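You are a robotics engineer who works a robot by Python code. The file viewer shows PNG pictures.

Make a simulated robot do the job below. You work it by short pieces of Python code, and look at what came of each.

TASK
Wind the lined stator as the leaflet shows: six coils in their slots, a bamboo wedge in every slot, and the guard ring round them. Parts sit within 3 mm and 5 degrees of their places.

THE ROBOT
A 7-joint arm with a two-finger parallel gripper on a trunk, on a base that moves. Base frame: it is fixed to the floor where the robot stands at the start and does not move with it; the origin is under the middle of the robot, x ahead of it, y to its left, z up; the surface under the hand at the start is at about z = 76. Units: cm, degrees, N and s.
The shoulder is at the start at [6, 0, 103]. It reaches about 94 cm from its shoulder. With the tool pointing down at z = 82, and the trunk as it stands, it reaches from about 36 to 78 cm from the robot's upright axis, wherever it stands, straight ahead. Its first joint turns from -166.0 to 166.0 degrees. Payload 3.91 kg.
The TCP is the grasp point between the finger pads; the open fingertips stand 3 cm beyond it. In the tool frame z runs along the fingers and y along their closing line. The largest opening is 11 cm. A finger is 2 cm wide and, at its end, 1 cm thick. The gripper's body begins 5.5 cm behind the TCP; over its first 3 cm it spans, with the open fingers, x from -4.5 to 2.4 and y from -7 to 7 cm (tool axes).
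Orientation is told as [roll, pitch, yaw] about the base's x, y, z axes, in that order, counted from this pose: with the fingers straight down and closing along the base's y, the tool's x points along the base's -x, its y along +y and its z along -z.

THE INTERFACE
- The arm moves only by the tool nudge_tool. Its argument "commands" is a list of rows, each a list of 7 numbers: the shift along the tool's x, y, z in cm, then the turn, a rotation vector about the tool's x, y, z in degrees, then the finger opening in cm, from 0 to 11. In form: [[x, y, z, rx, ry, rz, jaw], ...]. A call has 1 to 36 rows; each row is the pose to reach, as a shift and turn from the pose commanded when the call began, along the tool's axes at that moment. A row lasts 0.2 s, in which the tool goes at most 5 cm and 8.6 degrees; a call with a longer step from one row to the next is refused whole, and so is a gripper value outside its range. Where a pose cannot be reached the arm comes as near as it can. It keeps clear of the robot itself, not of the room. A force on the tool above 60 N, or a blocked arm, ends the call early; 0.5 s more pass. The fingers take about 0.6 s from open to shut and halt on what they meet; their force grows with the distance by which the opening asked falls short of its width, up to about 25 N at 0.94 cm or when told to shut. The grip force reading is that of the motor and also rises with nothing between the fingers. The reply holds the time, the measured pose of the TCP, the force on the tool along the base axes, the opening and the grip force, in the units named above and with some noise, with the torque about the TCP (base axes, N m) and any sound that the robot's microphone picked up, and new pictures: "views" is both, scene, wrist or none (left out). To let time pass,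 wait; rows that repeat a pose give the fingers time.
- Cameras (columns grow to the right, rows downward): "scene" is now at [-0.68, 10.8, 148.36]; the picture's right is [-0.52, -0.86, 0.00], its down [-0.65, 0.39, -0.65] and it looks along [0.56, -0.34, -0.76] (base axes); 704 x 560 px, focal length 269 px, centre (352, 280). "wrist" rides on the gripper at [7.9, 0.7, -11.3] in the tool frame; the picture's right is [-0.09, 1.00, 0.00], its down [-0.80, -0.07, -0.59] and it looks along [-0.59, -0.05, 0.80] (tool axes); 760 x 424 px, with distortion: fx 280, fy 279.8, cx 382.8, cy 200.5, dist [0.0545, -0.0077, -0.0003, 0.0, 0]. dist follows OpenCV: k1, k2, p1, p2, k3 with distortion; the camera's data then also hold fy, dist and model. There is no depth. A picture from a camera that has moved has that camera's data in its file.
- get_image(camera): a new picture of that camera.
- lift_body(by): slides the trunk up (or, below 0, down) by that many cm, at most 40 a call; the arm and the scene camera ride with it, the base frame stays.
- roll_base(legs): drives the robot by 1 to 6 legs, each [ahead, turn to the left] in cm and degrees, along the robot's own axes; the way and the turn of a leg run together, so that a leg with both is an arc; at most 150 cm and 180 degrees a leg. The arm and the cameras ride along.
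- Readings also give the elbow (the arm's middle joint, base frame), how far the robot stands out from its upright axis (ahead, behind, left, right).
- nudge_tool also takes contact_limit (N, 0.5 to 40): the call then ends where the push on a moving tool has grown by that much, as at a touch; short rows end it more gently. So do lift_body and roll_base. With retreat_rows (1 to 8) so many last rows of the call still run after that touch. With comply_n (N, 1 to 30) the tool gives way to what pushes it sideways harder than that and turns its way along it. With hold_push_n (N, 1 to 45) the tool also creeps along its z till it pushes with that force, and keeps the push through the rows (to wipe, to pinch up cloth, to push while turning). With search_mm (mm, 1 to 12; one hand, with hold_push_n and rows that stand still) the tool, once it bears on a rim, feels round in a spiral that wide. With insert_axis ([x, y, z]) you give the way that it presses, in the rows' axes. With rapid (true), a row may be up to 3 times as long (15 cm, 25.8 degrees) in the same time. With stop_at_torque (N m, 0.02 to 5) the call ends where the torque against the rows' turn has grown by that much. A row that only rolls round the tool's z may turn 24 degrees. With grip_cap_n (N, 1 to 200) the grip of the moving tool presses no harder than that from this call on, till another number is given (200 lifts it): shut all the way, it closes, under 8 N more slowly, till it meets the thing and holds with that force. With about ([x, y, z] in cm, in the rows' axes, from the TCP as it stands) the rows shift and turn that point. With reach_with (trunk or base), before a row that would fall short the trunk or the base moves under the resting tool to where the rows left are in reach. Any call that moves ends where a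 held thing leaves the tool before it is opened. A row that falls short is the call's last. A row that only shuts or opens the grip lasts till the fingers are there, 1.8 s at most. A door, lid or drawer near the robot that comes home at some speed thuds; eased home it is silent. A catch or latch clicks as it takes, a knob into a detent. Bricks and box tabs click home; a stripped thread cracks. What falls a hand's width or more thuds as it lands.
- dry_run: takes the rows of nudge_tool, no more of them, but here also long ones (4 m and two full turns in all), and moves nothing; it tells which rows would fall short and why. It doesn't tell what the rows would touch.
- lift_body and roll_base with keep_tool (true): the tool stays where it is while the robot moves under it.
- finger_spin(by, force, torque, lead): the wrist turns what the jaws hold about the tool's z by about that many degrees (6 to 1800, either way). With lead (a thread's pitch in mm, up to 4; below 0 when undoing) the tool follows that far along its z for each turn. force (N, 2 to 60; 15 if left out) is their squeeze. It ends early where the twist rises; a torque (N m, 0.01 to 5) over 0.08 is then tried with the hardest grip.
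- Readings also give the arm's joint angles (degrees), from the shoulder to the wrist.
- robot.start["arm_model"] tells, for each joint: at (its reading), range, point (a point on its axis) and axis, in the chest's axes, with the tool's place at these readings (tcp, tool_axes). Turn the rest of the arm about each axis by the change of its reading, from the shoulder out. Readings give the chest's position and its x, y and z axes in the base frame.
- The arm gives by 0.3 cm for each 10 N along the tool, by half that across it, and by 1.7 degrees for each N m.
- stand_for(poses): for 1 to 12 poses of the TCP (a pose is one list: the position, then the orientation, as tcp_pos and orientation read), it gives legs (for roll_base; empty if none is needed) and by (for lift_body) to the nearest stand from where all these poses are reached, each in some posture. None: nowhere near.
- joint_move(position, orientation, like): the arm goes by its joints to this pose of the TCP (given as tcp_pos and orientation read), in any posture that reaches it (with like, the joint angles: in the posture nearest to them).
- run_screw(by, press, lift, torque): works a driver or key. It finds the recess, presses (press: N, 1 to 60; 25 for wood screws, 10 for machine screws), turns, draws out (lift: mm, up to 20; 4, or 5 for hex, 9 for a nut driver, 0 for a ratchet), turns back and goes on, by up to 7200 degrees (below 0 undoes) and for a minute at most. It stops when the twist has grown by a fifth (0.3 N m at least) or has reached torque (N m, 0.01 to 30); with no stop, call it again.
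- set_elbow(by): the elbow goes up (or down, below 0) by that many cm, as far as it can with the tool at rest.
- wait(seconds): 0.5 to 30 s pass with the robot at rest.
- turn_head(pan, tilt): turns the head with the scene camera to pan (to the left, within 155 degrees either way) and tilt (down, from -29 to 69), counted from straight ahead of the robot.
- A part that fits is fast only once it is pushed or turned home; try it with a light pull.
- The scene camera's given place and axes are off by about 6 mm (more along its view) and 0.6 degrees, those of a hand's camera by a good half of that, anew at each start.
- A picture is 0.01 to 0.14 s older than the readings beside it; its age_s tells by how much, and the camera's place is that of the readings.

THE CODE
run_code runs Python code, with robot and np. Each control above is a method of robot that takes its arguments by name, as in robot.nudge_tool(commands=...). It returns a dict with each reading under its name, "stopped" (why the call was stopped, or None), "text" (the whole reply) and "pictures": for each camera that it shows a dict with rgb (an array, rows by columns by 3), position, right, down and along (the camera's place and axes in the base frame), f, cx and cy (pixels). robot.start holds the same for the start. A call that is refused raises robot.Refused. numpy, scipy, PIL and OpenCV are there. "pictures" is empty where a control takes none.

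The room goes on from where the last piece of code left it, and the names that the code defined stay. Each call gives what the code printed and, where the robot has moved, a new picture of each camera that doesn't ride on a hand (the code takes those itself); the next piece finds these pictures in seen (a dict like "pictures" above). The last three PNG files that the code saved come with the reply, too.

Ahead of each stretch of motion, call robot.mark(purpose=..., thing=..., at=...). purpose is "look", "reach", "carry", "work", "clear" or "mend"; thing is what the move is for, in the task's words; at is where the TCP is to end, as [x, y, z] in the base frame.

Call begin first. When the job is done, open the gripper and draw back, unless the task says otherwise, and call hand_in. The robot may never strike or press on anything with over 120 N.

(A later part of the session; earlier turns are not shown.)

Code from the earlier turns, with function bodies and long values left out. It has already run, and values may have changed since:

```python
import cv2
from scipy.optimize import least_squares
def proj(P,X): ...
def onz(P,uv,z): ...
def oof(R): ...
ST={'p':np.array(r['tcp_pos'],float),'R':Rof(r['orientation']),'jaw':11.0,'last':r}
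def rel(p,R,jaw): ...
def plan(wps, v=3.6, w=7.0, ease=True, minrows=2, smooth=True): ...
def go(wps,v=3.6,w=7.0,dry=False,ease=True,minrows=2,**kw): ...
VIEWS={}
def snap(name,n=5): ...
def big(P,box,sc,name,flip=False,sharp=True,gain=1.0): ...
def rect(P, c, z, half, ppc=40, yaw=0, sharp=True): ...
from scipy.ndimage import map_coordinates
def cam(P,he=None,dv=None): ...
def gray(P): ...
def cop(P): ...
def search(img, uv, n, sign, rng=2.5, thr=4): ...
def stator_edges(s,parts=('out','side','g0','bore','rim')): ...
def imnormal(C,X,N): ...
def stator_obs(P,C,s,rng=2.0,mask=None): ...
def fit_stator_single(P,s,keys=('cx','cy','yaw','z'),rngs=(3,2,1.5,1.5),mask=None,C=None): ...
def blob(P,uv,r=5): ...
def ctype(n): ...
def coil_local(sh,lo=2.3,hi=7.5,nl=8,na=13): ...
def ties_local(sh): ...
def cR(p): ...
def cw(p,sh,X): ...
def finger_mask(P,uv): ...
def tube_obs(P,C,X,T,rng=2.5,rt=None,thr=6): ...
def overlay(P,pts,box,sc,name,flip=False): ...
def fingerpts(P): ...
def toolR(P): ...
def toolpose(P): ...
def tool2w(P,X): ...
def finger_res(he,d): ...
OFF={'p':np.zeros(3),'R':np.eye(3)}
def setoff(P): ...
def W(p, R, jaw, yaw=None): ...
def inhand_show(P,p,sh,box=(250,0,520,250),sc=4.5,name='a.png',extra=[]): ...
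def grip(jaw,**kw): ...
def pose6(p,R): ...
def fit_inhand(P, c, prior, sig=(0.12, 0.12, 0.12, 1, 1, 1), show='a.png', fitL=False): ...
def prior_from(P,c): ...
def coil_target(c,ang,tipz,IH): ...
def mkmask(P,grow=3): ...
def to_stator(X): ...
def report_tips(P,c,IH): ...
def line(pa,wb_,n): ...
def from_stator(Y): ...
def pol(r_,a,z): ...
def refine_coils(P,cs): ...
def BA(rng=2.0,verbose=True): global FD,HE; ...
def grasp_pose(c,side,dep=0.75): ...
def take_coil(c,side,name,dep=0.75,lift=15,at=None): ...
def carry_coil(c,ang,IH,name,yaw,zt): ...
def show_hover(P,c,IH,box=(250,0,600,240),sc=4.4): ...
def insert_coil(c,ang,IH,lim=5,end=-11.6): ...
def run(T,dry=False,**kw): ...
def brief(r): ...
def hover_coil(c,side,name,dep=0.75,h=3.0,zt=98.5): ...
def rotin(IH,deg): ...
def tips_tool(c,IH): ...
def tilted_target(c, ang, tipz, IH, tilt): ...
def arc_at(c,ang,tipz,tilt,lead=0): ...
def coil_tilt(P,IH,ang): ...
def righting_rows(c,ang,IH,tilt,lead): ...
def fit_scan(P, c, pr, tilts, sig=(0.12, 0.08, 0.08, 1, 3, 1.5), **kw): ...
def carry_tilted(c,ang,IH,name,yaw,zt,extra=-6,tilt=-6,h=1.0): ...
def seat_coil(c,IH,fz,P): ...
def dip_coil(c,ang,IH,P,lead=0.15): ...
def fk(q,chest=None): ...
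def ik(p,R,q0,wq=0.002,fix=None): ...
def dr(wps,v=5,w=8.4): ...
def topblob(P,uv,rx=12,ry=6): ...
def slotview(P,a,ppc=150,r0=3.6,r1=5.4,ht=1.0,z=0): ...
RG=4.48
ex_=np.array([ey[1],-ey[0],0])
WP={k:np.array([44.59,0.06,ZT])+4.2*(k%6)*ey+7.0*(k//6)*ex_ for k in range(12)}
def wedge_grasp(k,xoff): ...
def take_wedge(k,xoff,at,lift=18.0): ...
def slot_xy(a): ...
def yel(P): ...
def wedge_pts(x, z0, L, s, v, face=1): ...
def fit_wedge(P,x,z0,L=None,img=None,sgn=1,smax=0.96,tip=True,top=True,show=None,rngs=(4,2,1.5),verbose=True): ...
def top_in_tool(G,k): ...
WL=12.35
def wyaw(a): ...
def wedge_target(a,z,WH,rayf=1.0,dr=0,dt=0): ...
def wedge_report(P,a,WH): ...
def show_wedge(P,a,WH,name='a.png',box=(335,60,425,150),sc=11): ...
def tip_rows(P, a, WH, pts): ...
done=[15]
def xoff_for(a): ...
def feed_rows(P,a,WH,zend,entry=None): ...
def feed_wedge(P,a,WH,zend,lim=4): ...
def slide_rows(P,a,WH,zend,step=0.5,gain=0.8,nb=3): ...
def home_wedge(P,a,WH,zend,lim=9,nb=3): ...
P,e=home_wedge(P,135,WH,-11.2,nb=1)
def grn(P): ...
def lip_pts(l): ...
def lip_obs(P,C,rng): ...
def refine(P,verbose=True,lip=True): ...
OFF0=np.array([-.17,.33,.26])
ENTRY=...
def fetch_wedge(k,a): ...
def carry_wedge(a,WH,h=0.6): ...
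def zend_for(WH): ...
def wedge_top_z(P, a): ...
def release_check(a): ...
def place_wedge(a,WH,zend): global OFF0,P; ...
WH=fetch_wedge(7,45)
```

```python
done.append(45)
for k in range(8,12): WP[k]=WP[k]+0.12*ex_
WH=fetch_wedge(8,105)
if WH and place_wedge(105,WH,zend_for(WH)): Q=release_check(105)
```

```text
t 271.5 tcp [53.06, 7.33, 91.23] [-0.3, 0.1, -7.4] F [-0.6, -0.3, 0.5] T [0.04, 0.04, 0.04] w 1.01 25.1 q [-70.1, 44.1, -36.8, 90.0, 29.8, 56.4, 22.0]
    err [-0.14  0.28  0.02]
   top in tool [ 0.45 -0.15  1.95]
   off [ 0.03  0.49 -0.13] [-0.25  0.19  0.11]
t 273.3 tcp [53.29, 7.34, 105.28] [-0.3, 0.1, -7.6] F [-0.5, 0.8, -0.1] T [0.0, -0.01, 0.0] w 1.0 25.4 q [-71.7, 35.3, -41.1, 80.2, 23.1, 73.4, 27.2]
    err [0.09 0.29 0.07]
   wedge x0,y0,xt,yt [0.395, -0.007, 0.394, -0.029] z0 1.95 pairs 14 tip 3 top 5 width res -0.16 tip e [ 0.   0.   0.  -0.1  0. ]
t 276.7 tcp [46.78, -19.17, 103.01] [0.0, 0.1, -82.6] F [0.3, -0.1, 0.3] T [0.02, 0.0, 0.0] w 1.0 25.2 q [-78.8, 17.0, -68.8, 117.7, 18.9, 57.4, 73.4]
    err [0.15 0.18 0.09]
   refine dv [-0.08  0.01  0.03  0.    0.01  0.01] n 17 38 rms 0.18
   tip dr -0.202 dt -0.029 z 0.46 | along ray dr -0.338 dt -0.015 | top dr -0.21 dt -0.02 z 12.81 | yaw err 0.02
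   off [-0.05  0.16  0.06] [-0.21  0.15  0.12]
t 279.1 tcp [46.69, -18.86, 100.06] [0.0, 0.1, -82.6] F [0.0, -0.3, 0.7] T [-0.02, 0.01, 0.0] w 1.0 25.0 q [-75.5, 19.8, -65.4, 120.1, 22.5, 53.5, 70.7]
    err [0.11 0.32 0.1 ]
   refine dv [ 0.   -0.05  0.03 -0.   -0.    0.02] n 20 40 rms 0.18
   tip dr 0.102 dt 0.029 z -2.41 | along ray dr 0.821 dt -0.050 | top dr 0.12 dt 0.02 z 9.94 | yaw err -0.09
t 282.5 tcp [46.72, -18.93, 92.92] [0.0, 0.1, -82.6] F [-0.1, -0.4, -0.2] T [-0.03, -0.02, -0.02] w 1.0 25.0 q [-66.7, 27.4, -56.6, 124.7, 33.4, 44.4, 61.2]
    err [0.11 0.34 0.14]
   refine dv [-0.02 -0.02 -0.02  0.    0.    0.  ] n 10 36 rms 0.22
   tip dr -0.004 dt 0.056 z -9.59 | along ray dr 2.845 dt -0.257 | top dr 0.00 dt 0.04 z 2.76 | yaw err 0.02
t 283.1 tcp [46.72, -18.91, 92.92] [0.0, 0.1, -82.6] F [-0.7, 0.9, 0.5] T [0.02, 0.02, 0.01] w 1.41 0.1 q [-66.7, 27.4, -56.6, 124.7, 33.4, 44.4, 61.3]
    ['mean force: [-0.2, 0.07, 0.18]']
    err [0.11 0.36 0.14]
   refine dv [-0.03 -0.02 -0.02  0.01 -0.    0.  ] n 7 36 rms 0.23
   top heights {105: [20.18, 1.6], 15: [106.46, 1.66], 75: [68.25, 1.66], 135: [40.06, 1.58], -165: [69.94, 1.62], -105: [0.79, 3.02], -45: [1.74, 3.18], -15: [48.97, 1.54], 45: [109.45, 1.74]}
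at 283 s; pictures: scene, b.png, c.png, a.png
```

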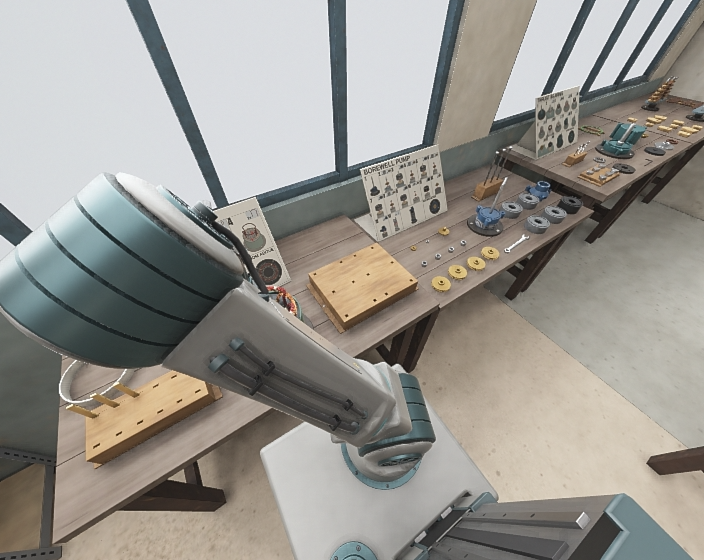

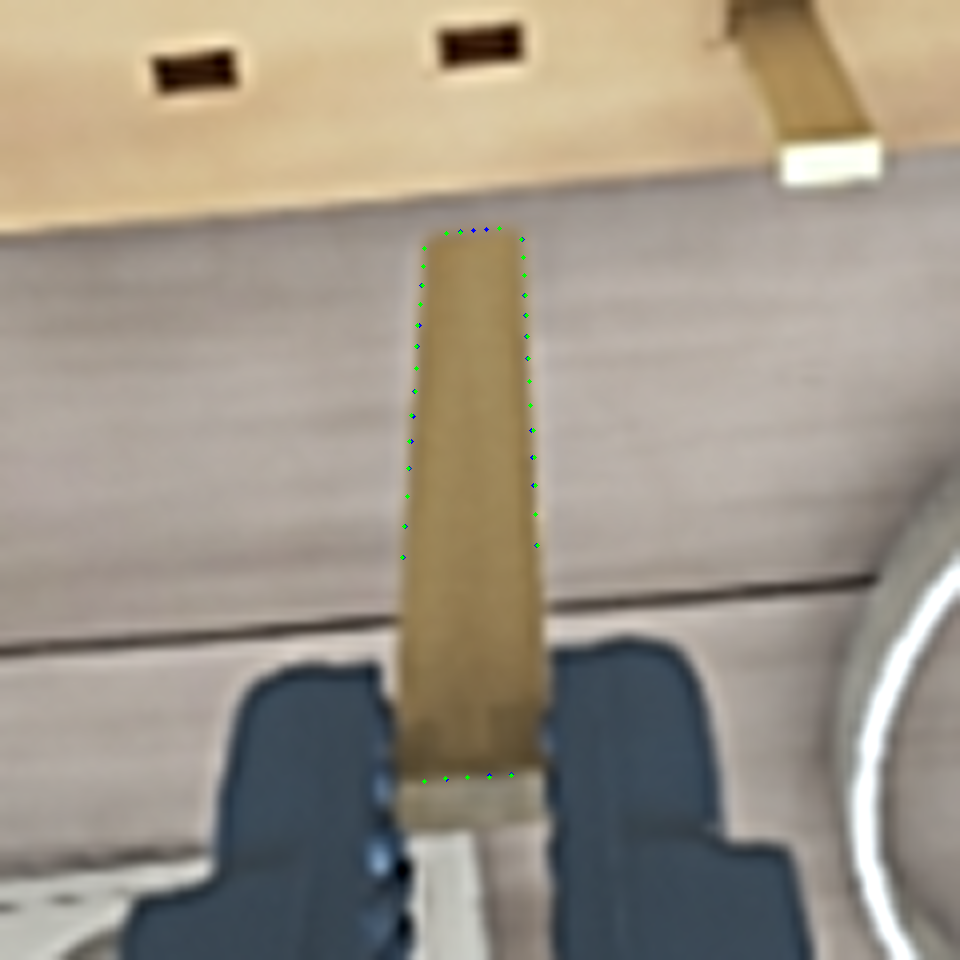

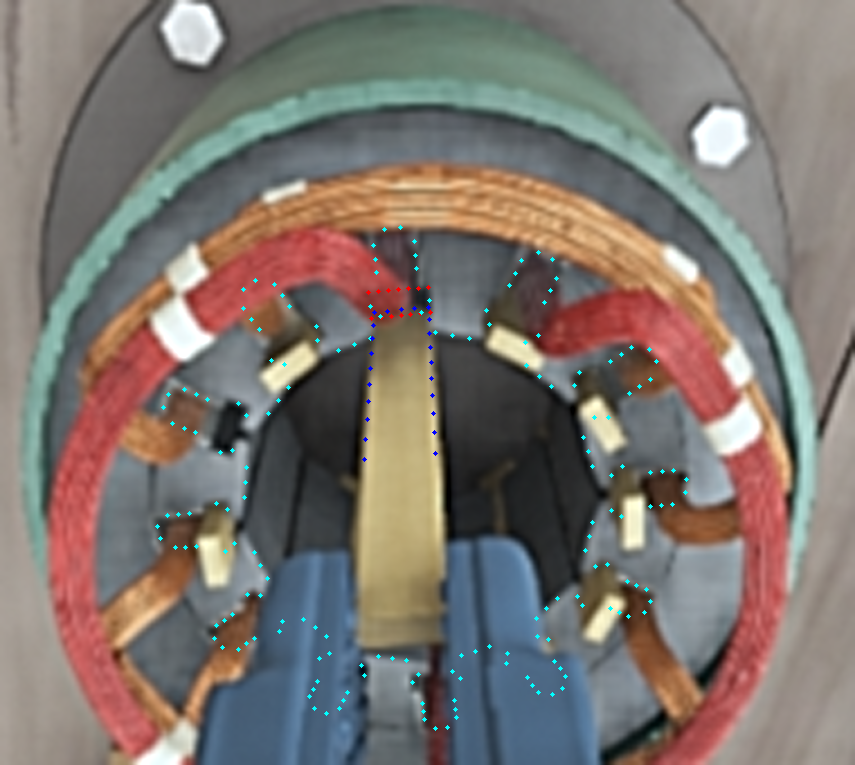

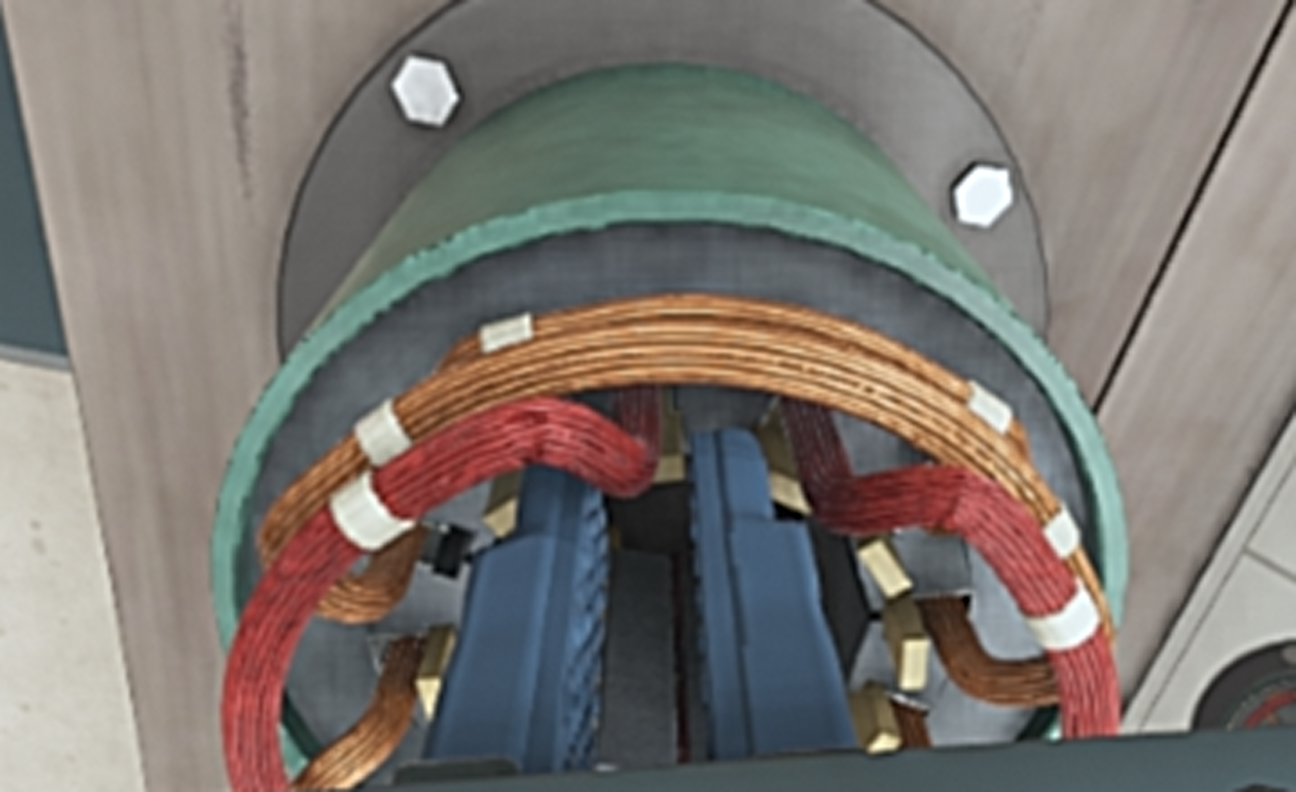

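```python
done.append(105)
xa=fit_wedge(VIEWS['lw8'],WH['x'],WH['z0'],img=yel(VIEWS['lw8']),sgn=-1)
_fw=fit_wedge
def fit_wedge(P,x,z0,**kw):
    a=_fw(P,x,z0,img=yel(P),sgn=-1,**kw);_fw(P,a,z0,rngs=(1.5,));return a
OFF0=np.array([-.08,.3,.15]);OFFK=np.array([-.08,.36,.08])
WH=fetch_wedge(9,165)
if WH and place_wedge(165,WH,zend_for(WH)): Q=release_check(165)
```

```text
wedge x0,y0,xt,yt [0.393, -0.0, 0.373, -0.03] z0 1.95 pairs 14 tip 5 top 5 width res 0.25 tip e [ 0.  -0.  -0.  -0.1 -0. ]
t 287.6 tcp [53.63, 11.53, 91.43] [-0.2, 0.1, -7.5] F [-0.1, -0.2, 0.4] T [0.04, 0.0, 0.01] w 0.99 24.9 q [-68.8, 46.5, -32.4, 82.8, 27.0, 58.8, 28.2]
    err [-0.07  0.33  0.14]
   top in tool [ 0.3  -0.15  2.16]
   off [-0.05  0.51 -0.01] [-0.13  0.13  0.12]
t 289.3 tcp [53.73, 11.59, 105.37] [-0.2, 0.2, -7.5] F [-0.5, -0.5, -0.4] T [-0.03, -0.01, -0.02] w 0.99 24.9 q [-69.6, 38.6, -36.2, 72.5, 22.3, 76.0, 32.0]
    err [0.03 0.39 0.08]
   wedge x0,y0,xt,yt [0.349, 0.002, 0.292, -0.047] z0 2.16 pairs 14 tip 5 top 5 width res 0.26 tip e [-0.  -0.1 -0.1 -0.   0. ]
   wedge x0,y0,xt,yt [0.351, -0.005, 0.313, -0.043] z0 2.16 pairs 14 tip 5 top 5 width res -0.21 tip e [-0.1 -0.1  0.   0.1  0.2]
t 292.6 tcp [43.44, -21.37, 103.31] [0.1, 0.3, -22.4] F [0.3, 0.4, 0.1] T [-0.01, 0.02, 0.0] w 0.99 25.0 q [-64.1, 3.6, -49.3, 123.3, 3.6, 54.6, 25.7]
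    err [0.11 0.39 0.14]
   refine dv [-0.01 -0.01  0.07 -0.   -0.    0.01] n 23 44 rms 0.20
   tip dr -0.037 dt -0.049 z 0.55 | along ray dr -0.199 dt -0.031 | top dr -0.02 dt -0.10 z 12.90 | yaw err 0.11
   off [-0.02  0.39  0.1 ] [-0.47  0.2   0.21]
t 295.1 tcp [43.37, -21.3, 100.33] [0.1, 0.3, -22.4] F [-0.1, 0.3, -0.2] T [-0.03, 0.01, -0.03] w 0.99 24.7 q [-65.3, 7.8, -52.3, 126.0, 8.3, 49.8, 20.8]
    err [0.09 0.49 0.21]
   refine dv [ 0.09  0.   -0.04  0.01 -0.   -0.01] n 29 44 rms 0.20
   tip dr -0.068 dt 0.019 z -2.35 | along ray dr 0.622 dt -0.053 | top dr -0.07 dt 0.00 z 10.00 | yaw err 0.11
t 298.6 tcp [43.27, -21.42, 92.82] [0.1, 0.3, -22.4] F [1.0, 0.2, 0.0] T [-0.01, -0.04, 0.0] w 0.99 25.2 q [-56.8, 17.9, -45.4, 131.0, 21.0, 38.3, 8.9]
    err [0.04 0.35 0.14]
   refine dv [ 0.11 -0.08 -0.06  0.    0.01 -0.02] n 13 42 rms 0.28
   tip dr 0.020 dt 0.006 z -9.88 | along ray dr 2.926 dt -0.310 | top dr 0.03 dt -0.02 z 2.47 | yaw err 0.11
t 299.2 tcp [43.27, -21.4, 92.79] [0.1, 0.3, -22.4] F [0.1, 0.0, -0.6] T [0.01, -0.04, -0.01] w 1.41 0.1 q [-56.8, 17.9, -45.4, 131.0, 21.0, 38.3, 8.9]
    ['mean force: [0.07, 0.28, -0.14]']
    err [0.04 0.37 0.11]
   refine dv [ 0.1  -0.08 -0.09  0.    0.01 -0.02] n 11 42 rms 0.30
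   top heights {165: [76.32, 1.54], 15: [0.22, 1.06], 75: [115.67, 1.56], 135: [87.78, 1.56], -165: [70.3, 1.62], -105: [101.68, 1.6], -45: [0.47, 2.9], -15: [3.62, 3.02], 45: [27.04, 1.42], 105: [105.16, 1.64]}
at 299 s; pictures: scene, b.png, c.png, a.png
```

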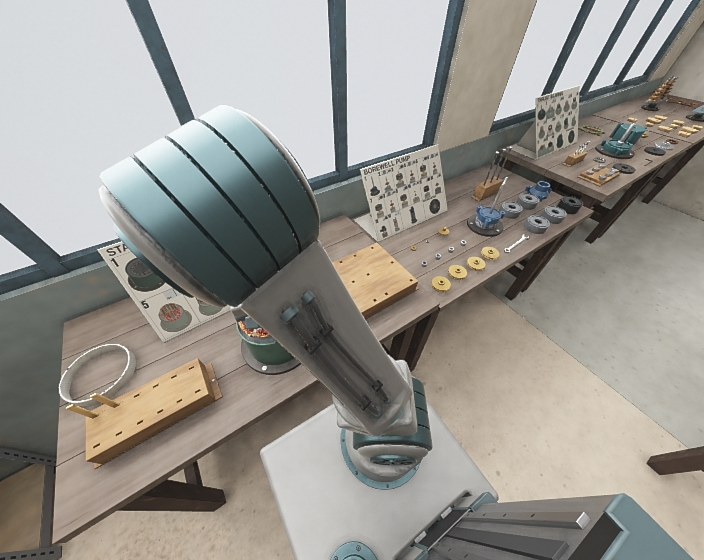

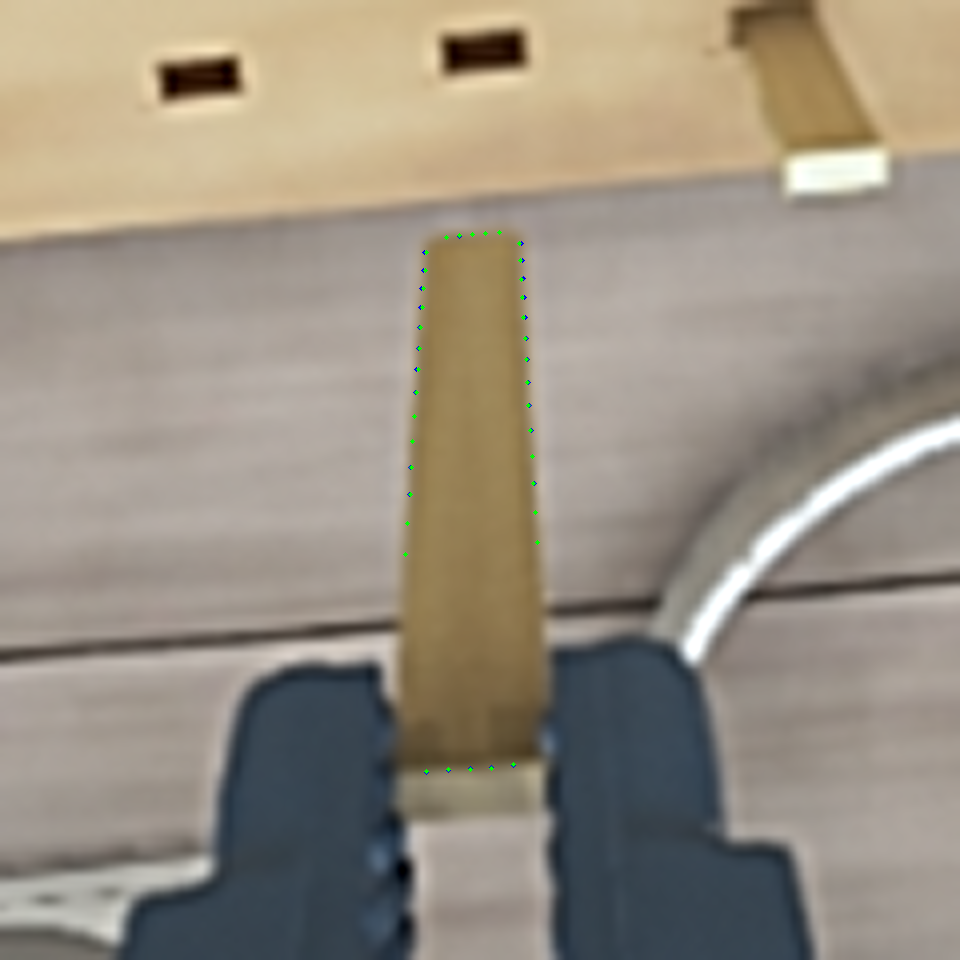

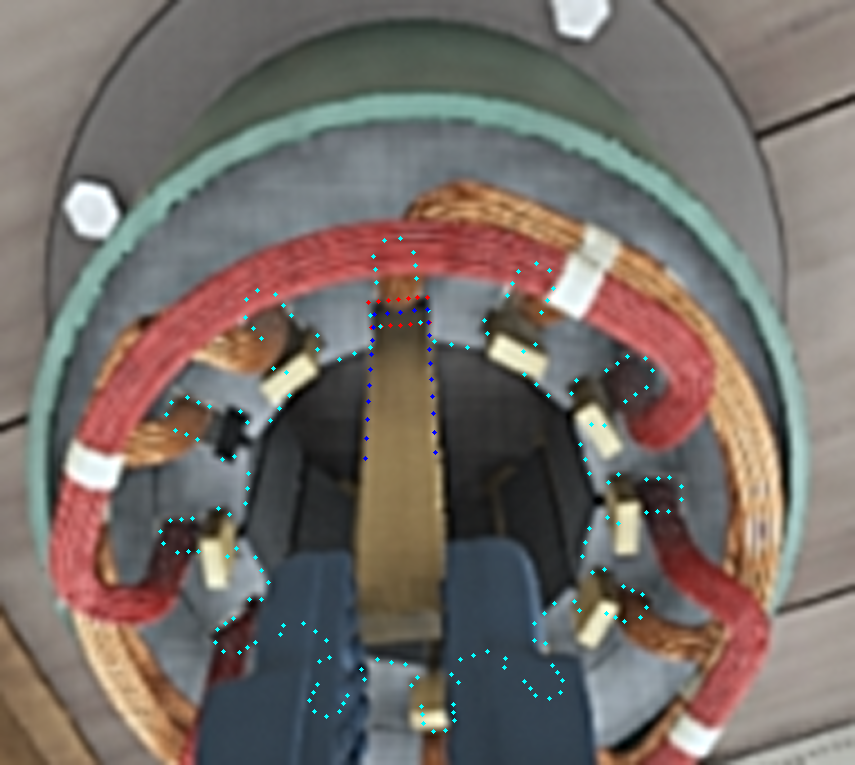

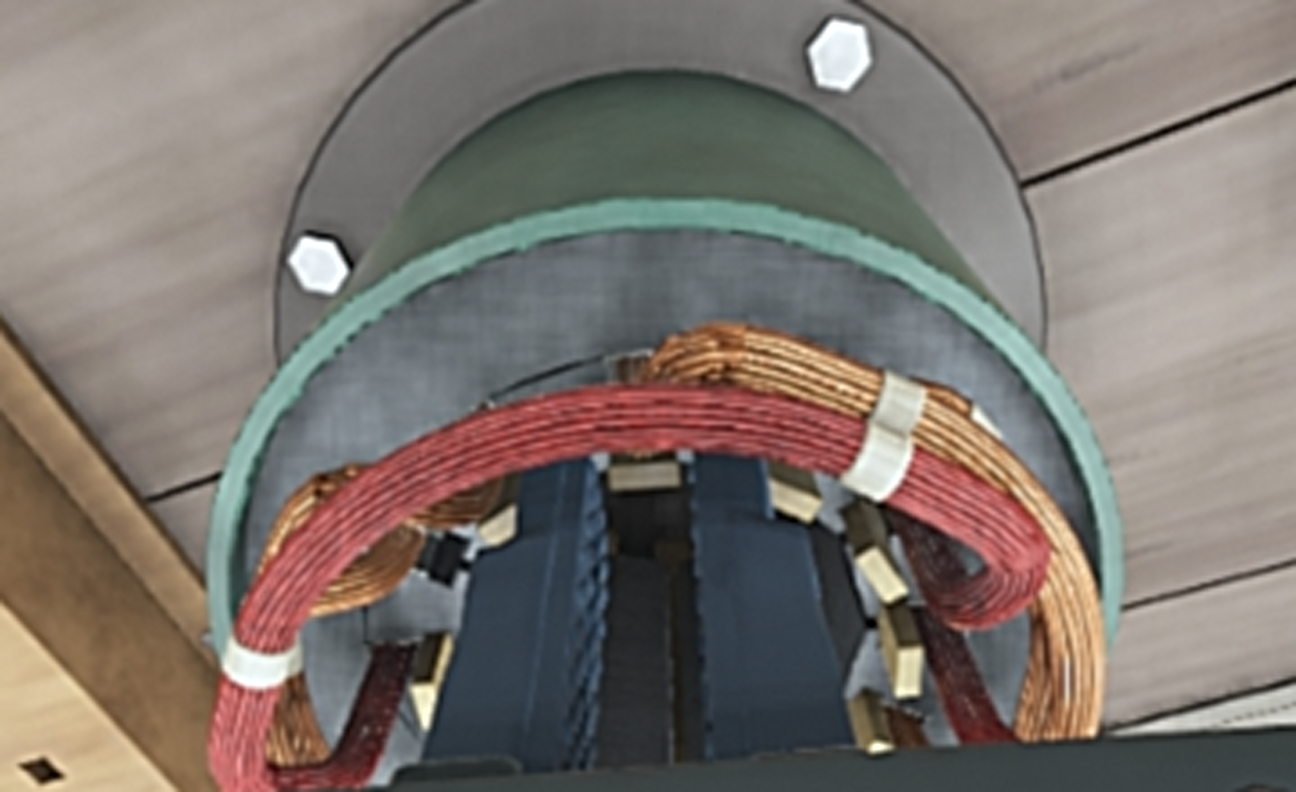

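```python
done.append(165)
WH=fetch_wedge(10,-135)
if WH and place_wedge(-135,WH,zend_for(WH)): Q=release_check(-135)
```

```text
t 303.7 tcp [54.27, 15.59, 91.47] [-0.4, 0.2, -7.3] F [-1.5, 0.1, -0.7] T [0.02, 0.05, 0.0] w 1.04 25.3 q [-69.2, 50.6, -31.8, 74.1, 26.9, 63.0, 32.3]
    err [0.03 0.29 0.14]
   top in tool [0.31 0.16 2.19]
   off [-0.08  0.28 -0.02] [-0.37  0.15  0.31]
t 305.5 tcp [54.1, 15.67, 105.38] [-0.4, 0.2, -7.3] F [-0.1, 0.9, -0.1] T [0.01, 0.0, 0.0] w 1.03 24.7 q [-69.0, 43.9, -34.8, 62.8, 23.4, 80.1, 35.8]
    err [-0.14  0.37  0.05]
   wedge x0,y0,xt,yt [0.299, 0.004, 0.311, 0.101] z0 2.19 pairs 14 tip 5 top 5 width res 0.03 tip e [ 0.  -0.1 -0.1 -0.   0.1]
   wedge x0,y0,xt,yt [0.3, 0.002, 0.343, 0.093] z0 2.19 pairs 12 tip 5 top 5 width res -0.29 tip e [ 0.1 -0.  -0.1  0.   0.2]
t 309.1 tcp [43.86, -25.6, 103.56] [-0.5, 0.0, 37.4] F [1.1, -0.5, -0.1] T [0.03, -0.02, -0.01] w 1.03 24.4 q [-50.4, 3.0, -41.5, 123.0, 1.9, 54.5, -38.9]
    err [0.08 0.29 0.34]
   refine dv [ 0.08  0.05  0.04  0.01 -0.01 -0.01] n 26 42 rms 0.19
   tip dr -0.133 dt -0.033 z 0.74 | along ray dr -0.352 dt -0.005 | top dr -0.16 dt -0.05 z 13.09 | yaw err -0.13
   off [0.03 0.47 0.27] [-0.39  0.21 -0.03]
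t 311.5 tcp [43.81, -25.7, 100.11] [-0.5, 0.0, 37.3] F [0.0, -0.3, -0.1] T [-0.02, 0.0, -0.02] w 1.03 24.6 q [-54.0, 7.2, -46.7, 126.2, 6.4, 48.7, -43.5]
    err [0.09 0.29 0.13]
   refine dv [-0.04  0.13 -0.07  0.    0.01 -0.  ] n 22 44 rms 0.22
   tip dr 0.025 dt -0.023 z -2.60 | along ray dr 0.795 dt -0.126 | top dr 0.01 dt -0.05 z 9.75 | yaw err -0.18
t 315.0 tcp [43.82, -25.75, 92.93] [-0.5, 0.0, 37.3] F [0.0, 1.1, -0.4] T [0.0, -0.01, 0.03] w 1.03 25.2 q [-46.7, 16.8, -41.1, 130.9, 17.6, 37.3, -54.1]
    err [0.07 0.26 0.17]
   refine dv [ 0.04  0.07  0.02  0.   -0.    0.01] n 8 40 rms 0.24
   tip dr 0.019 dt 0.019 z -9.87 | along ray dr 2.958 dt -0.358 | top dr 0.02 dt 0.00 z 2.48 | yaw err -0.15
t 315.6 tcp [43.84, -25.74, 92.9] [-0.5, 0.0, 37.4] F [-0.5, -0.5, 0.5] T [0.01, -0.01, -0.01] w 1.39 0.1 q [-46.7, 16.9, -41.1, 130.9, 17.7, 37.2, -54.1]
    ['mean force: [0.05, 0.13, 0.15]']
    err [0.09 0.27 0.14]
   refine dv [ 0.03  0.08  0.02 -0.   -0.01  0.02] n 7 40 rms 0.26
   top heights {-135: [72.59, 1.7], 15: [2.37, 2.64], 75: [1.73, 3.16], 135: [124.78, 1.66], -165: [94.08, 1.64], -105: [63.49, 1.64], -45: [58.23, 1.54], -15: [1.66, 1.26], 45: [2.7, 2.4], 105: [21.09, 1.48], 165: [121.61, 1.54]}
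at 316 s; pictures: scene, b.png, c.png, a.png
```

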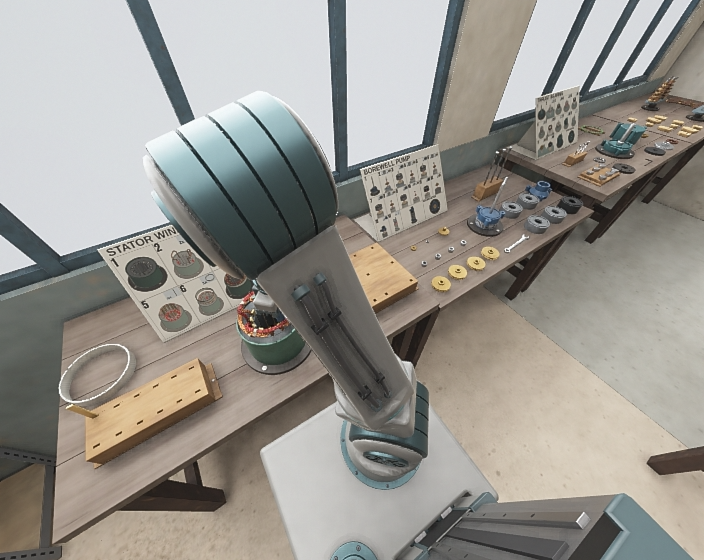

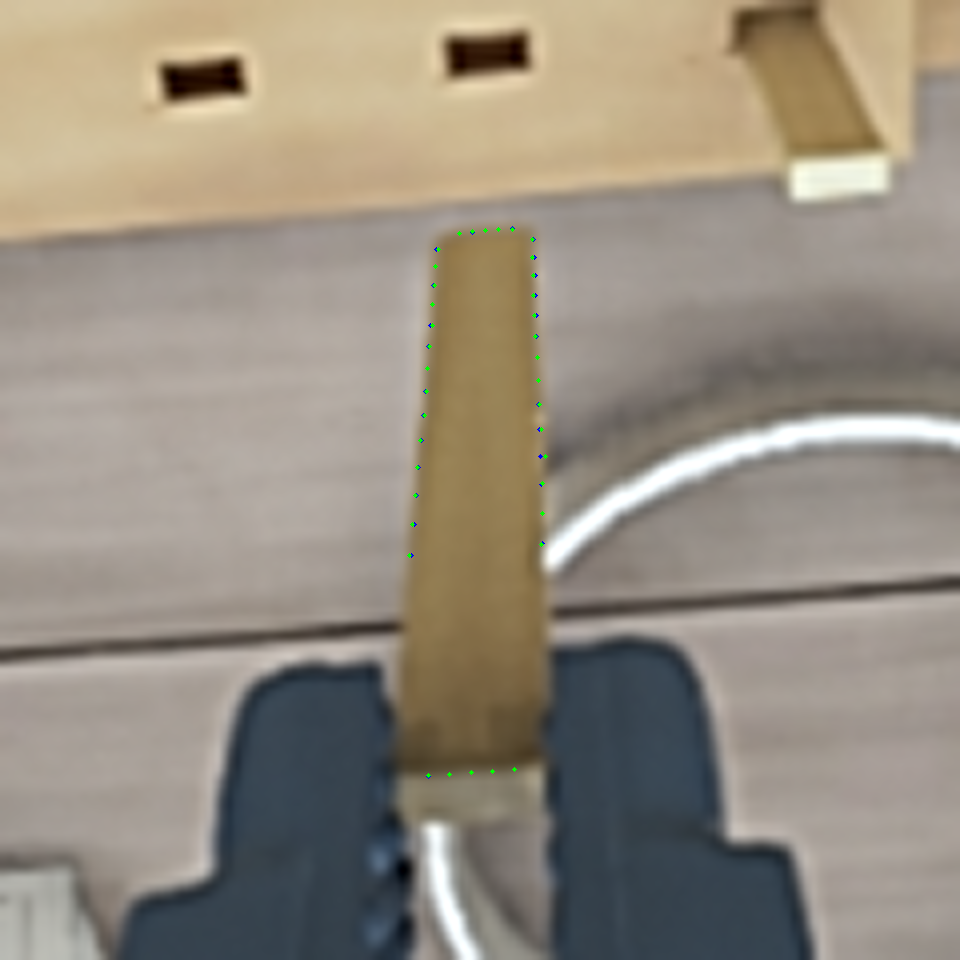

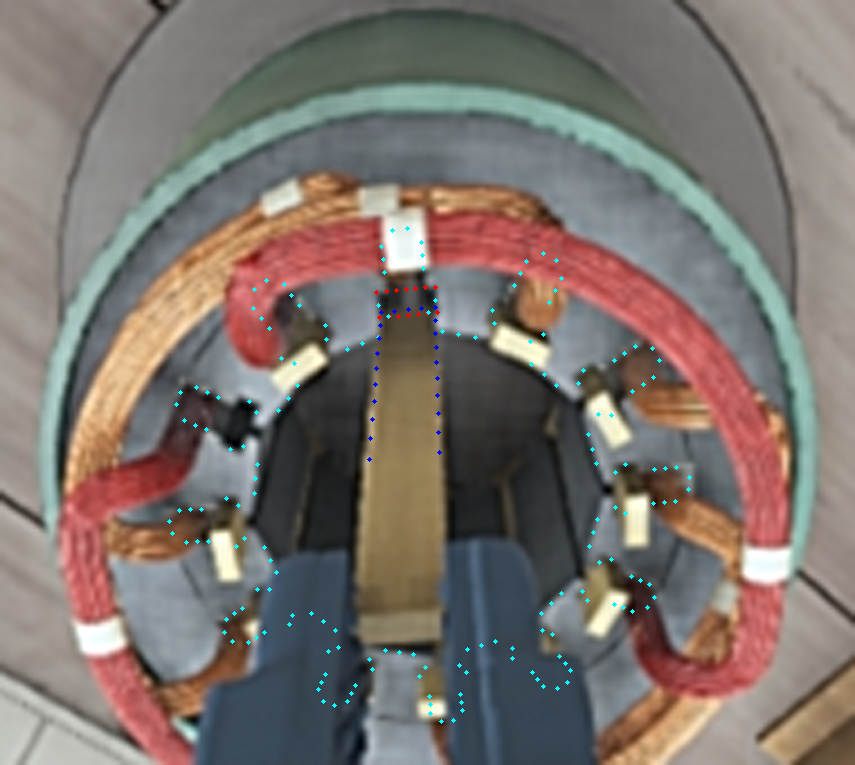

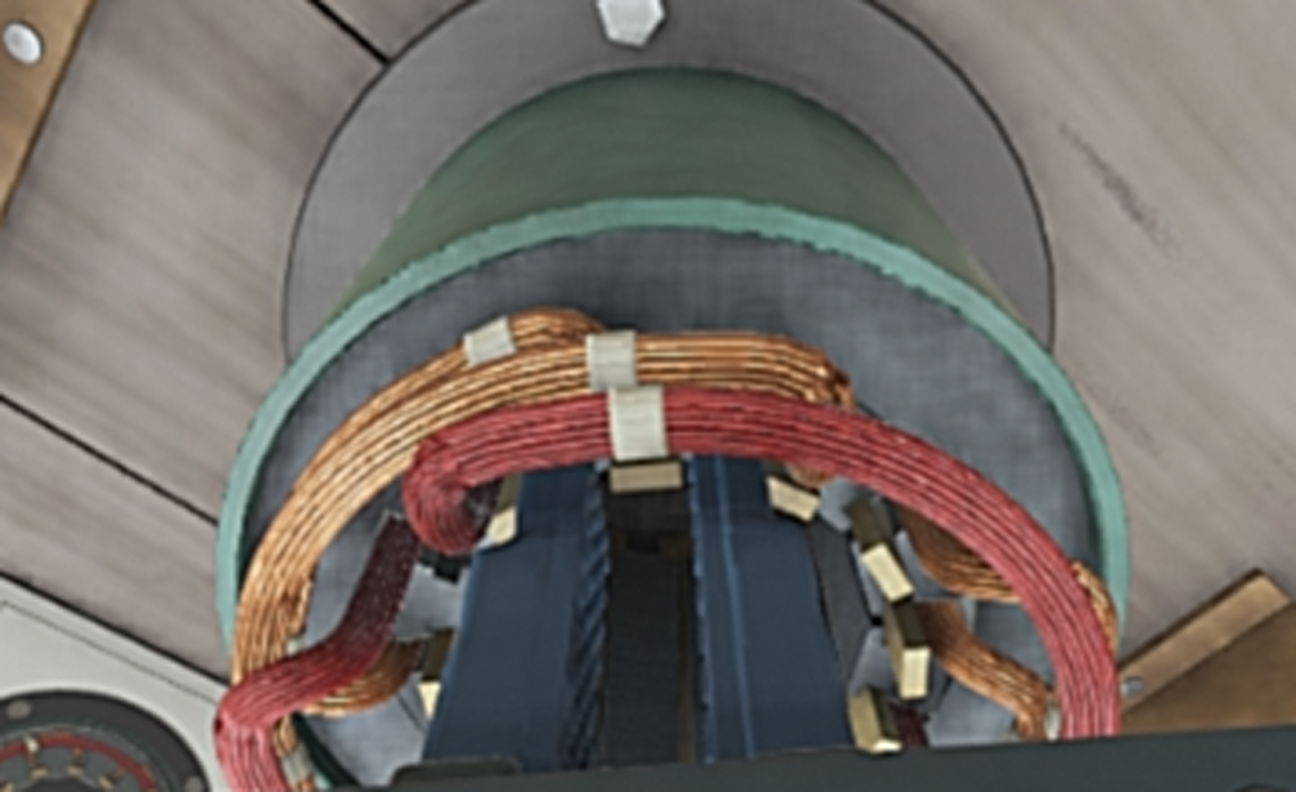

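```python
done.append(-135)
WH=fetch_wedge(11,-75)
if WH and place_wedge(-75,WH,zend_for(WH)): Q=release_check(-75)
```

```text
t 320.5 tcp [54.12, 19.95, 91.23] [-0.4, 0.2, -7.7] F [-0.2, 0.0, -0.5] T [0.02, -0.02, 0.0] w 0.99 24.7 q [-71.8, 56.6, -36.3, 64.3, 32.0, 68.9, 35.0]
    err [-0.09  0.35 -0.12]
   top in tool [-0.32  0.01  2.25]
   off [-0.08  0.37  0.02] [-0.24  0.32  0.02]
t 322.4 tcp [54.24, 20.11, 105.15] [-0.3, 0.2, -7.6] F [0.1, -0.5, 1.0] T [0.04, 0.01, 0.01] w 0.99 25.2 q [-70.3, 51.0, -39.4, 51.2, 29.5, 86.2, 38.7]
    err [ 0.03  0.51 -0.2 ]
   wedge x0,y0,xt,yt [-0.384, -0.008, -0.459, -0.048] z0 2.25 pairs 14 tip 5 top 5 width res -0.08 tip e [ 0.1  0.  -0.1 -0.   0. ]
   wedge x0,y0,xt,yt [-0.384, 0.002, -0.429, -0.057] z0 2.25 pairs 6 tip 5 top 5 width res -0.14 tip e [-0.  -0.1 -0.   0.   0.2]
t 326.2 tcp [47.4, -26.98, 103.22] [0.4, 0.5, -82.5] F [-0.1, 0.2, -0.5] T [0.01, -0.01, -0.02] w 0.99 25.1 q [-67.5, 17.4, -69.7, 117.2, 20.1, 58.0, 60.7]
    err [-0.21  0.31 -0.02]
   refine dv [ 0.02 -0.07 -0.04 -0.01 -0.   -0.  ] n 30 4 rms 0.18
   tip dr -0.154 dt -0.203 z 0.36 | along ray dr -0.041 dt -0.212 | top dr -0.12 dt -0.26 z 12.71 | yaw err 0.17
   off [-0.31  0.25 -0.06] [-0.06 -0.07  0.26]
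t 328.7 tcp [47.72, -27.08, 100.61] [0.3, 0.5, -82.5] F [-0.3, 0.6, -0.8] T [-0.03, -0.02, 0.0] w 1.0 25.3 q [-64.3, 21.3, -67.5, 118.8, 24.9, 55.2, 56.4]
    err [-0.08  0.34  0.23]
   refine dv [ 0.02  0.01 -0.04 -0.   -0.   -0.  ] n 30 0 rms 0.15
   tip dr -0.032 dt 0.111 z -2.30 | along ray dr -0.762 dt 0.171 | top dr -0.01 dt 0.06 z 10.05 | yaw err 0.07
t 332.3 tcp [47.74, -27.13, 92.99] [0.1, 0.7, -82.5] F [-2.7, 0.5, 0.4] T [0.02, 0.11, -0.01] w 1.0 24.8 q [-54.5, 28.5, -57.1, 123.5, 34.9, 45.8, 47.9]
    err [-0.01  0.3   0.19]
   refine dv [-0.02  0.06 -0.02 -0.    0.    0.  ] n 24 0 rms 0.24
   tip dr 0.055 dt 0.017 z -9.91 | along ray dr -3.069 dt 0.318 | top dr 0.10 dt 0.02 z 2.44 | yaw err 0.13
t 332.9 tcp [47.91, -27.23, 92.92] [0.2, 0.7, -82.5] F [0.0, 0.6, 0.2] T [-0.01, -0.02, -0.01] w 1.43 0.0 q [-54.4, 28.5, -57.0, 123.4, 34.9, 45.8, 47.8]
    ['mean force: [-1.68, -0.03, -0.35]']
    err [0.16 0.2  0.12]
   refine dv [-0.13  0.03  0.    0.    0.   -0.  ] n 26 0 rms 0.27
   top heights {-75: [28.96, 1.6], 15: [135.16, 1.54], 75: [0.0, 3.18], 135: [11.16, 1.0], -165: [91.42, 1.5], -105: [46.72, 1.58], -45: [68.41, 1.5], -15: [114.59, 1.54], 45: [139.25, 1.22], 105: [0.0, 3.18], 165: [114.56, 1.56], -135: [81.85, 1.54]}
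at 333 s; pictures: scene, b.png, c.png, a.png
```

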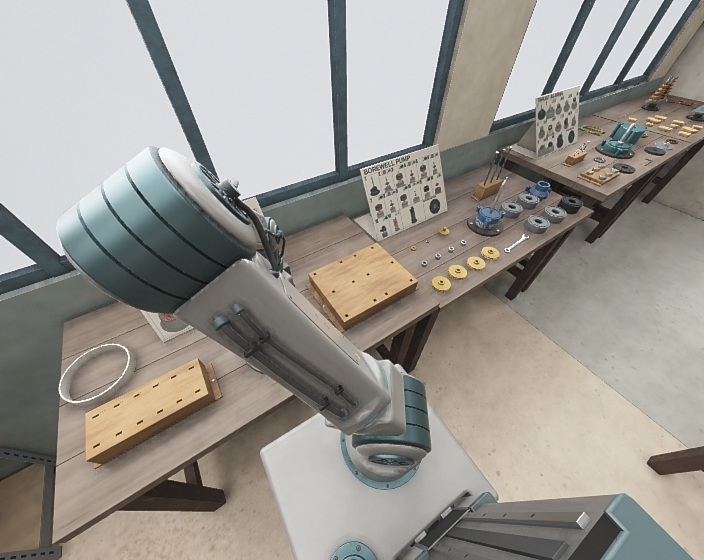

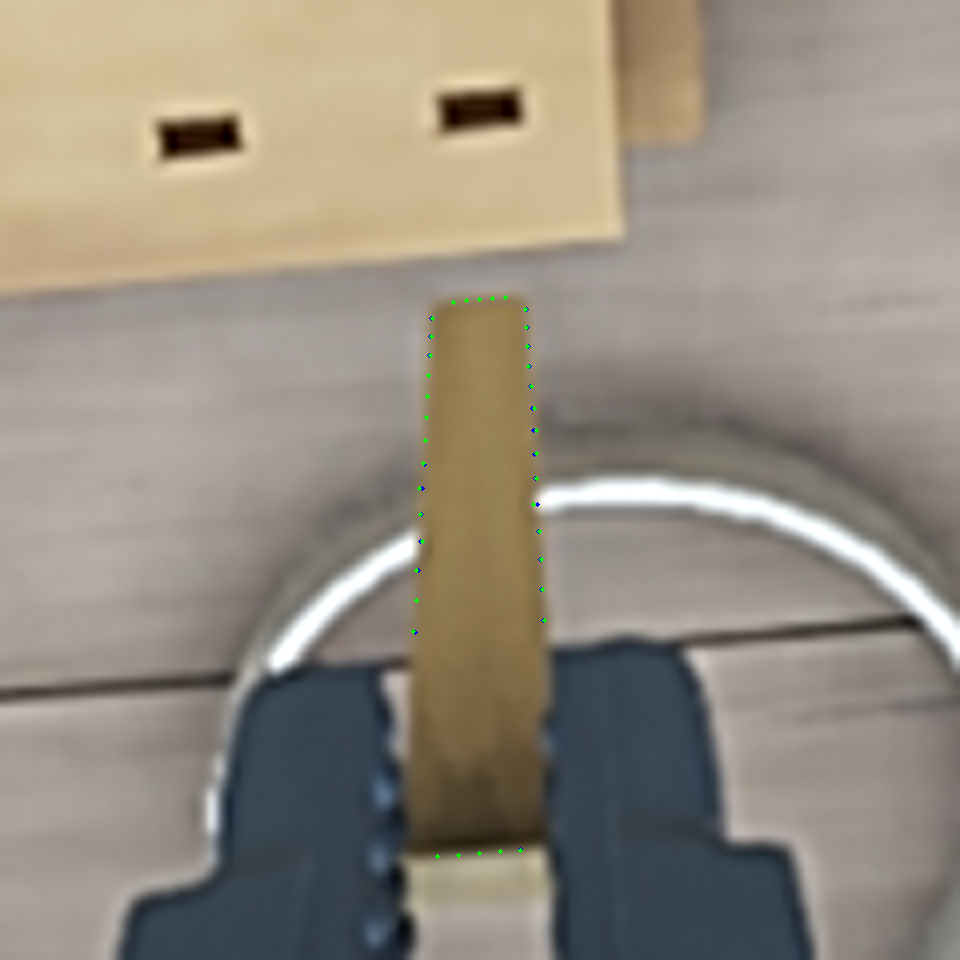

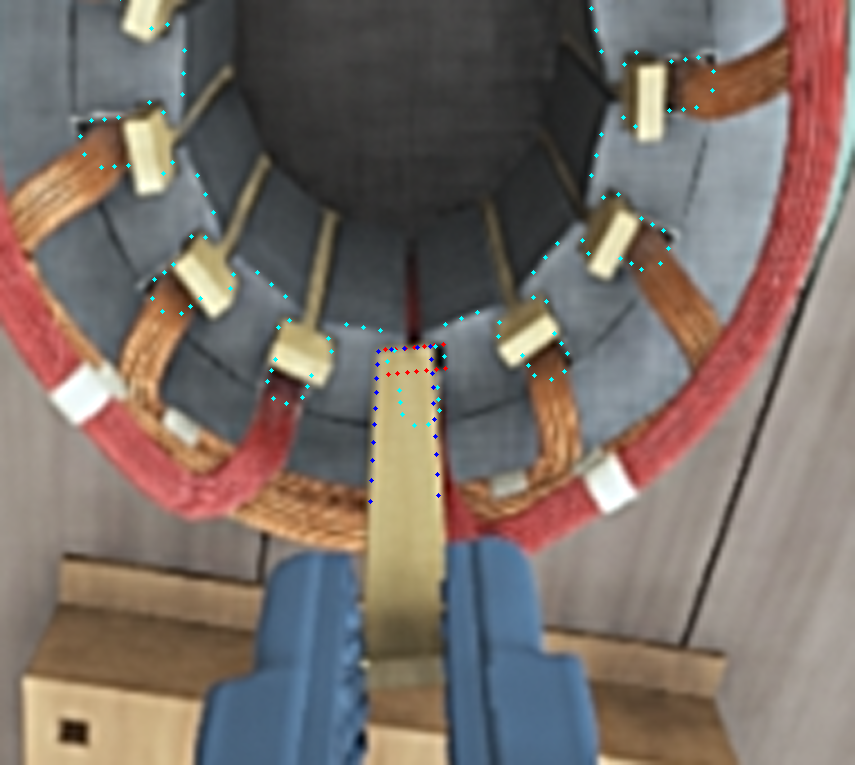

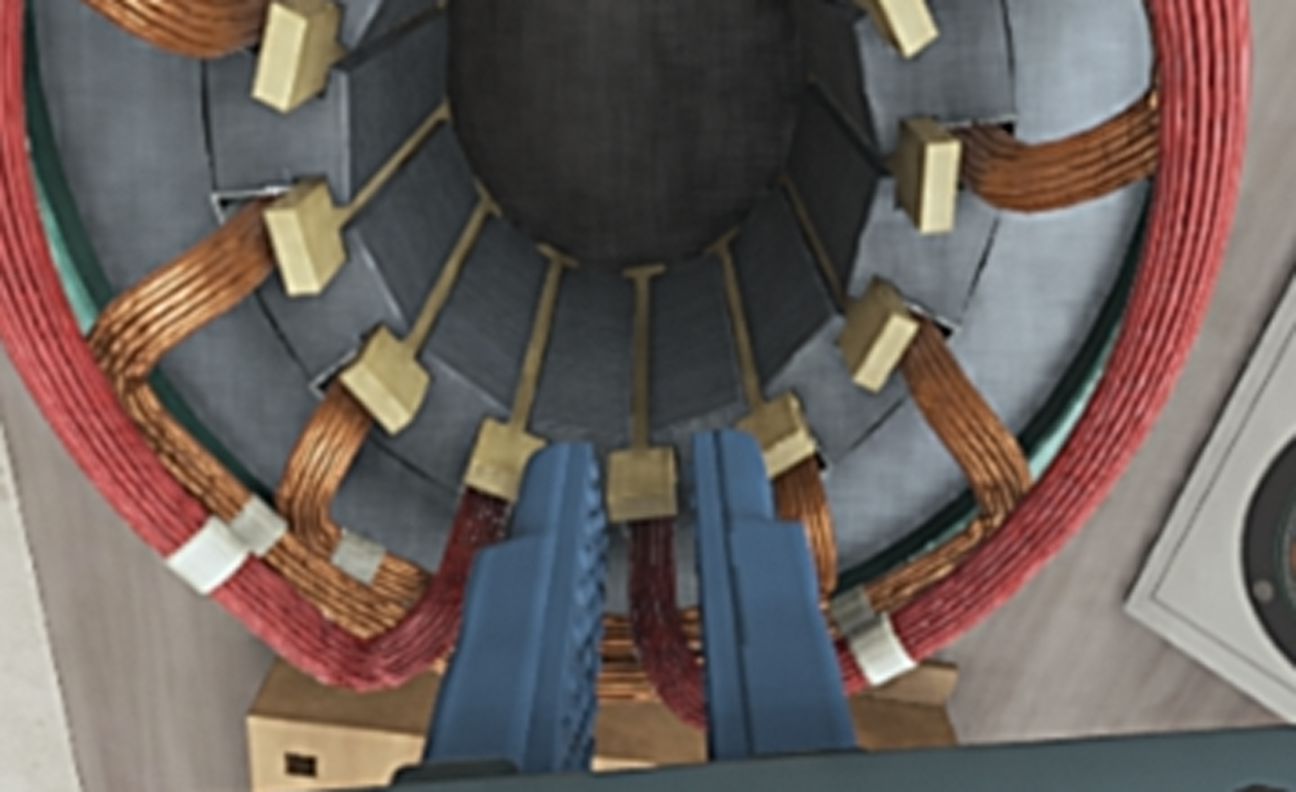

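```python
done.append(-75)
RP=dict(cx=70.5,cy=20.0,z=79.0,Ri=7.55,Ro=7.9);RA=np.radians(np.arange(0,360,5.))
def wht(P):
    if 'wht' not in P: P['wht']=P['f32'][...,2]
    return P['wht']
def ring_pts(g,R=None):
    e=np.c_[np.cos(RA),np.sin(RA),0*RA]
    if R is not None: e=e@R.T
    c=np.array([g['cx'],g['cy'],g['z']]);return np.r_[c+e*g['Ri'],c+e*g['Ro']],np.r_[e,-e]
def ring_obs(P,C,X,N,rng,lim=215):
    m=len(X)//2;Xm=(X[:m]+X[m:])/2;uv,n=imnormal(C,Xm,N[:m]);im=wht(P)
    t=np.arange(-rng,rng+.01,.25);pts=uv[:,None]+n[:,None]*t[None,:,None];v=map_coordinates(cv2.GaussianBlur(im,(0,0),.8),[pts[...,1],pts[...,0]],order=1,mode='nearest')
    i=v.argmax(1);c=uv+n*t[i][:,None];pk=v.max(1);w=np.abs(((proj(C,X[m:])-proj(C,X[:m]))*n).sum(1))/2
    o1,g1,k1=search(im,c-n*w[:,None],n,np.ones(m),2,12);o2,g2,k2=search(im,c+n*w[:,None],-n,np.ones(m),2,12)
    ok=k1&k2&(pk>lim)&(i>0)&(i<len(t)-1)&(uv[:,1]<250-0.075*(uv[:,0]-200))&((Xm-C['position'])@C['along']>3)
    return np.r_[c-n*(w-o1)[:,None],c+n*(w-o2)[:,None]],np.r_[n,n],np.r_[ok,ok]
pts=np.array([(280,660),(420,545),(545,497),(660,488),(800,520),(950,640)])/8-.5+[320,70];X=onz(cam(VIEWS['lw11']),pts,79);A_=np.c_[2*X[:,:2],np.ones(6)];s=np.linalg.lstsq(A_,(X[:,:2]**2).sum(1),rcond=None)[0];print(s[:2],np.sqrt(s[2]+s[0]**2+s[1]**2));RP.update(cx=s[0],cy=s[1])
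rv=['lw11','lw10','lw9','lw8','lw7','lw5','lw4','g11','g10','g9','g8','g7','W0','W2','w1']
for rng in(9,5,3):
    ob=[(cam(VIEWS[v]),*ring_obs(VIEWS[v],cam(VIEWS[v]),*ring_pts(RP),rng)) for v in rv]
    f=lambda x:np.concatenate([(((proj(C,ring_pts(dict(zip(RP,x)))[0])-q)*n).sum(1))[ok] for C,q,n,ok in ob])
    o=least_squares(f,list(RP.values()),loss='soft_l1',f_scale=.4);RP.update(zip(RP,o.x));print({k:round(float(v),2) for k,v in RP.items()},len(o.fun),np.sqrt(np.mean(o.fun**2)),[int(b[3].sum()/2) for b in ob])
for v,nm,box in(('g9','a.png',(380,100,620,250)),('w1','b.png',(460,160,660,250))):
    Pv=VIEWS[v];X=ring_pts(RP)[0];overlay(Pv,[(proj(cam(Pv),X),(255,0,0)),(proj(cam(Pv),X[72:]*[1,1,0]+[0,0,76]),(0,0,255))],box,6.5,nm)
```

```text
[68.99 19.16] 7.626032687143595
{'cx': 69.25, 'cy': 19.11, 'z': 79.02, 'Ri': 7.6, 'Ro': 8.02} 594 0.723118452603346 [6, 9, 24, 43, 33, 6, 2, 15, 30, 28, 35, 34, 5, 19, 8]
{'cx': 69.25, 'cy': 19.11, 'z': 79.03, 'Ri': 7.61, 'Ro': 8.02} 566 0.7173027207560156 [7, 7, 26, 43, 30, 1, 2, 15, 28, 27, 34, 33, 4, 19, 7]
{'cx': 69.25, 'cy': 19.11, 'z': 79.02, 'Ri': 7.61, 'Ro': 8.02} 568 0.6624770391187106 [7, 7, 26, 43, 31, 2, 2, 15, 28, 27, 34, 33, 4, 19, 6]
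at 333 s; pictures: a.png, b.png
```

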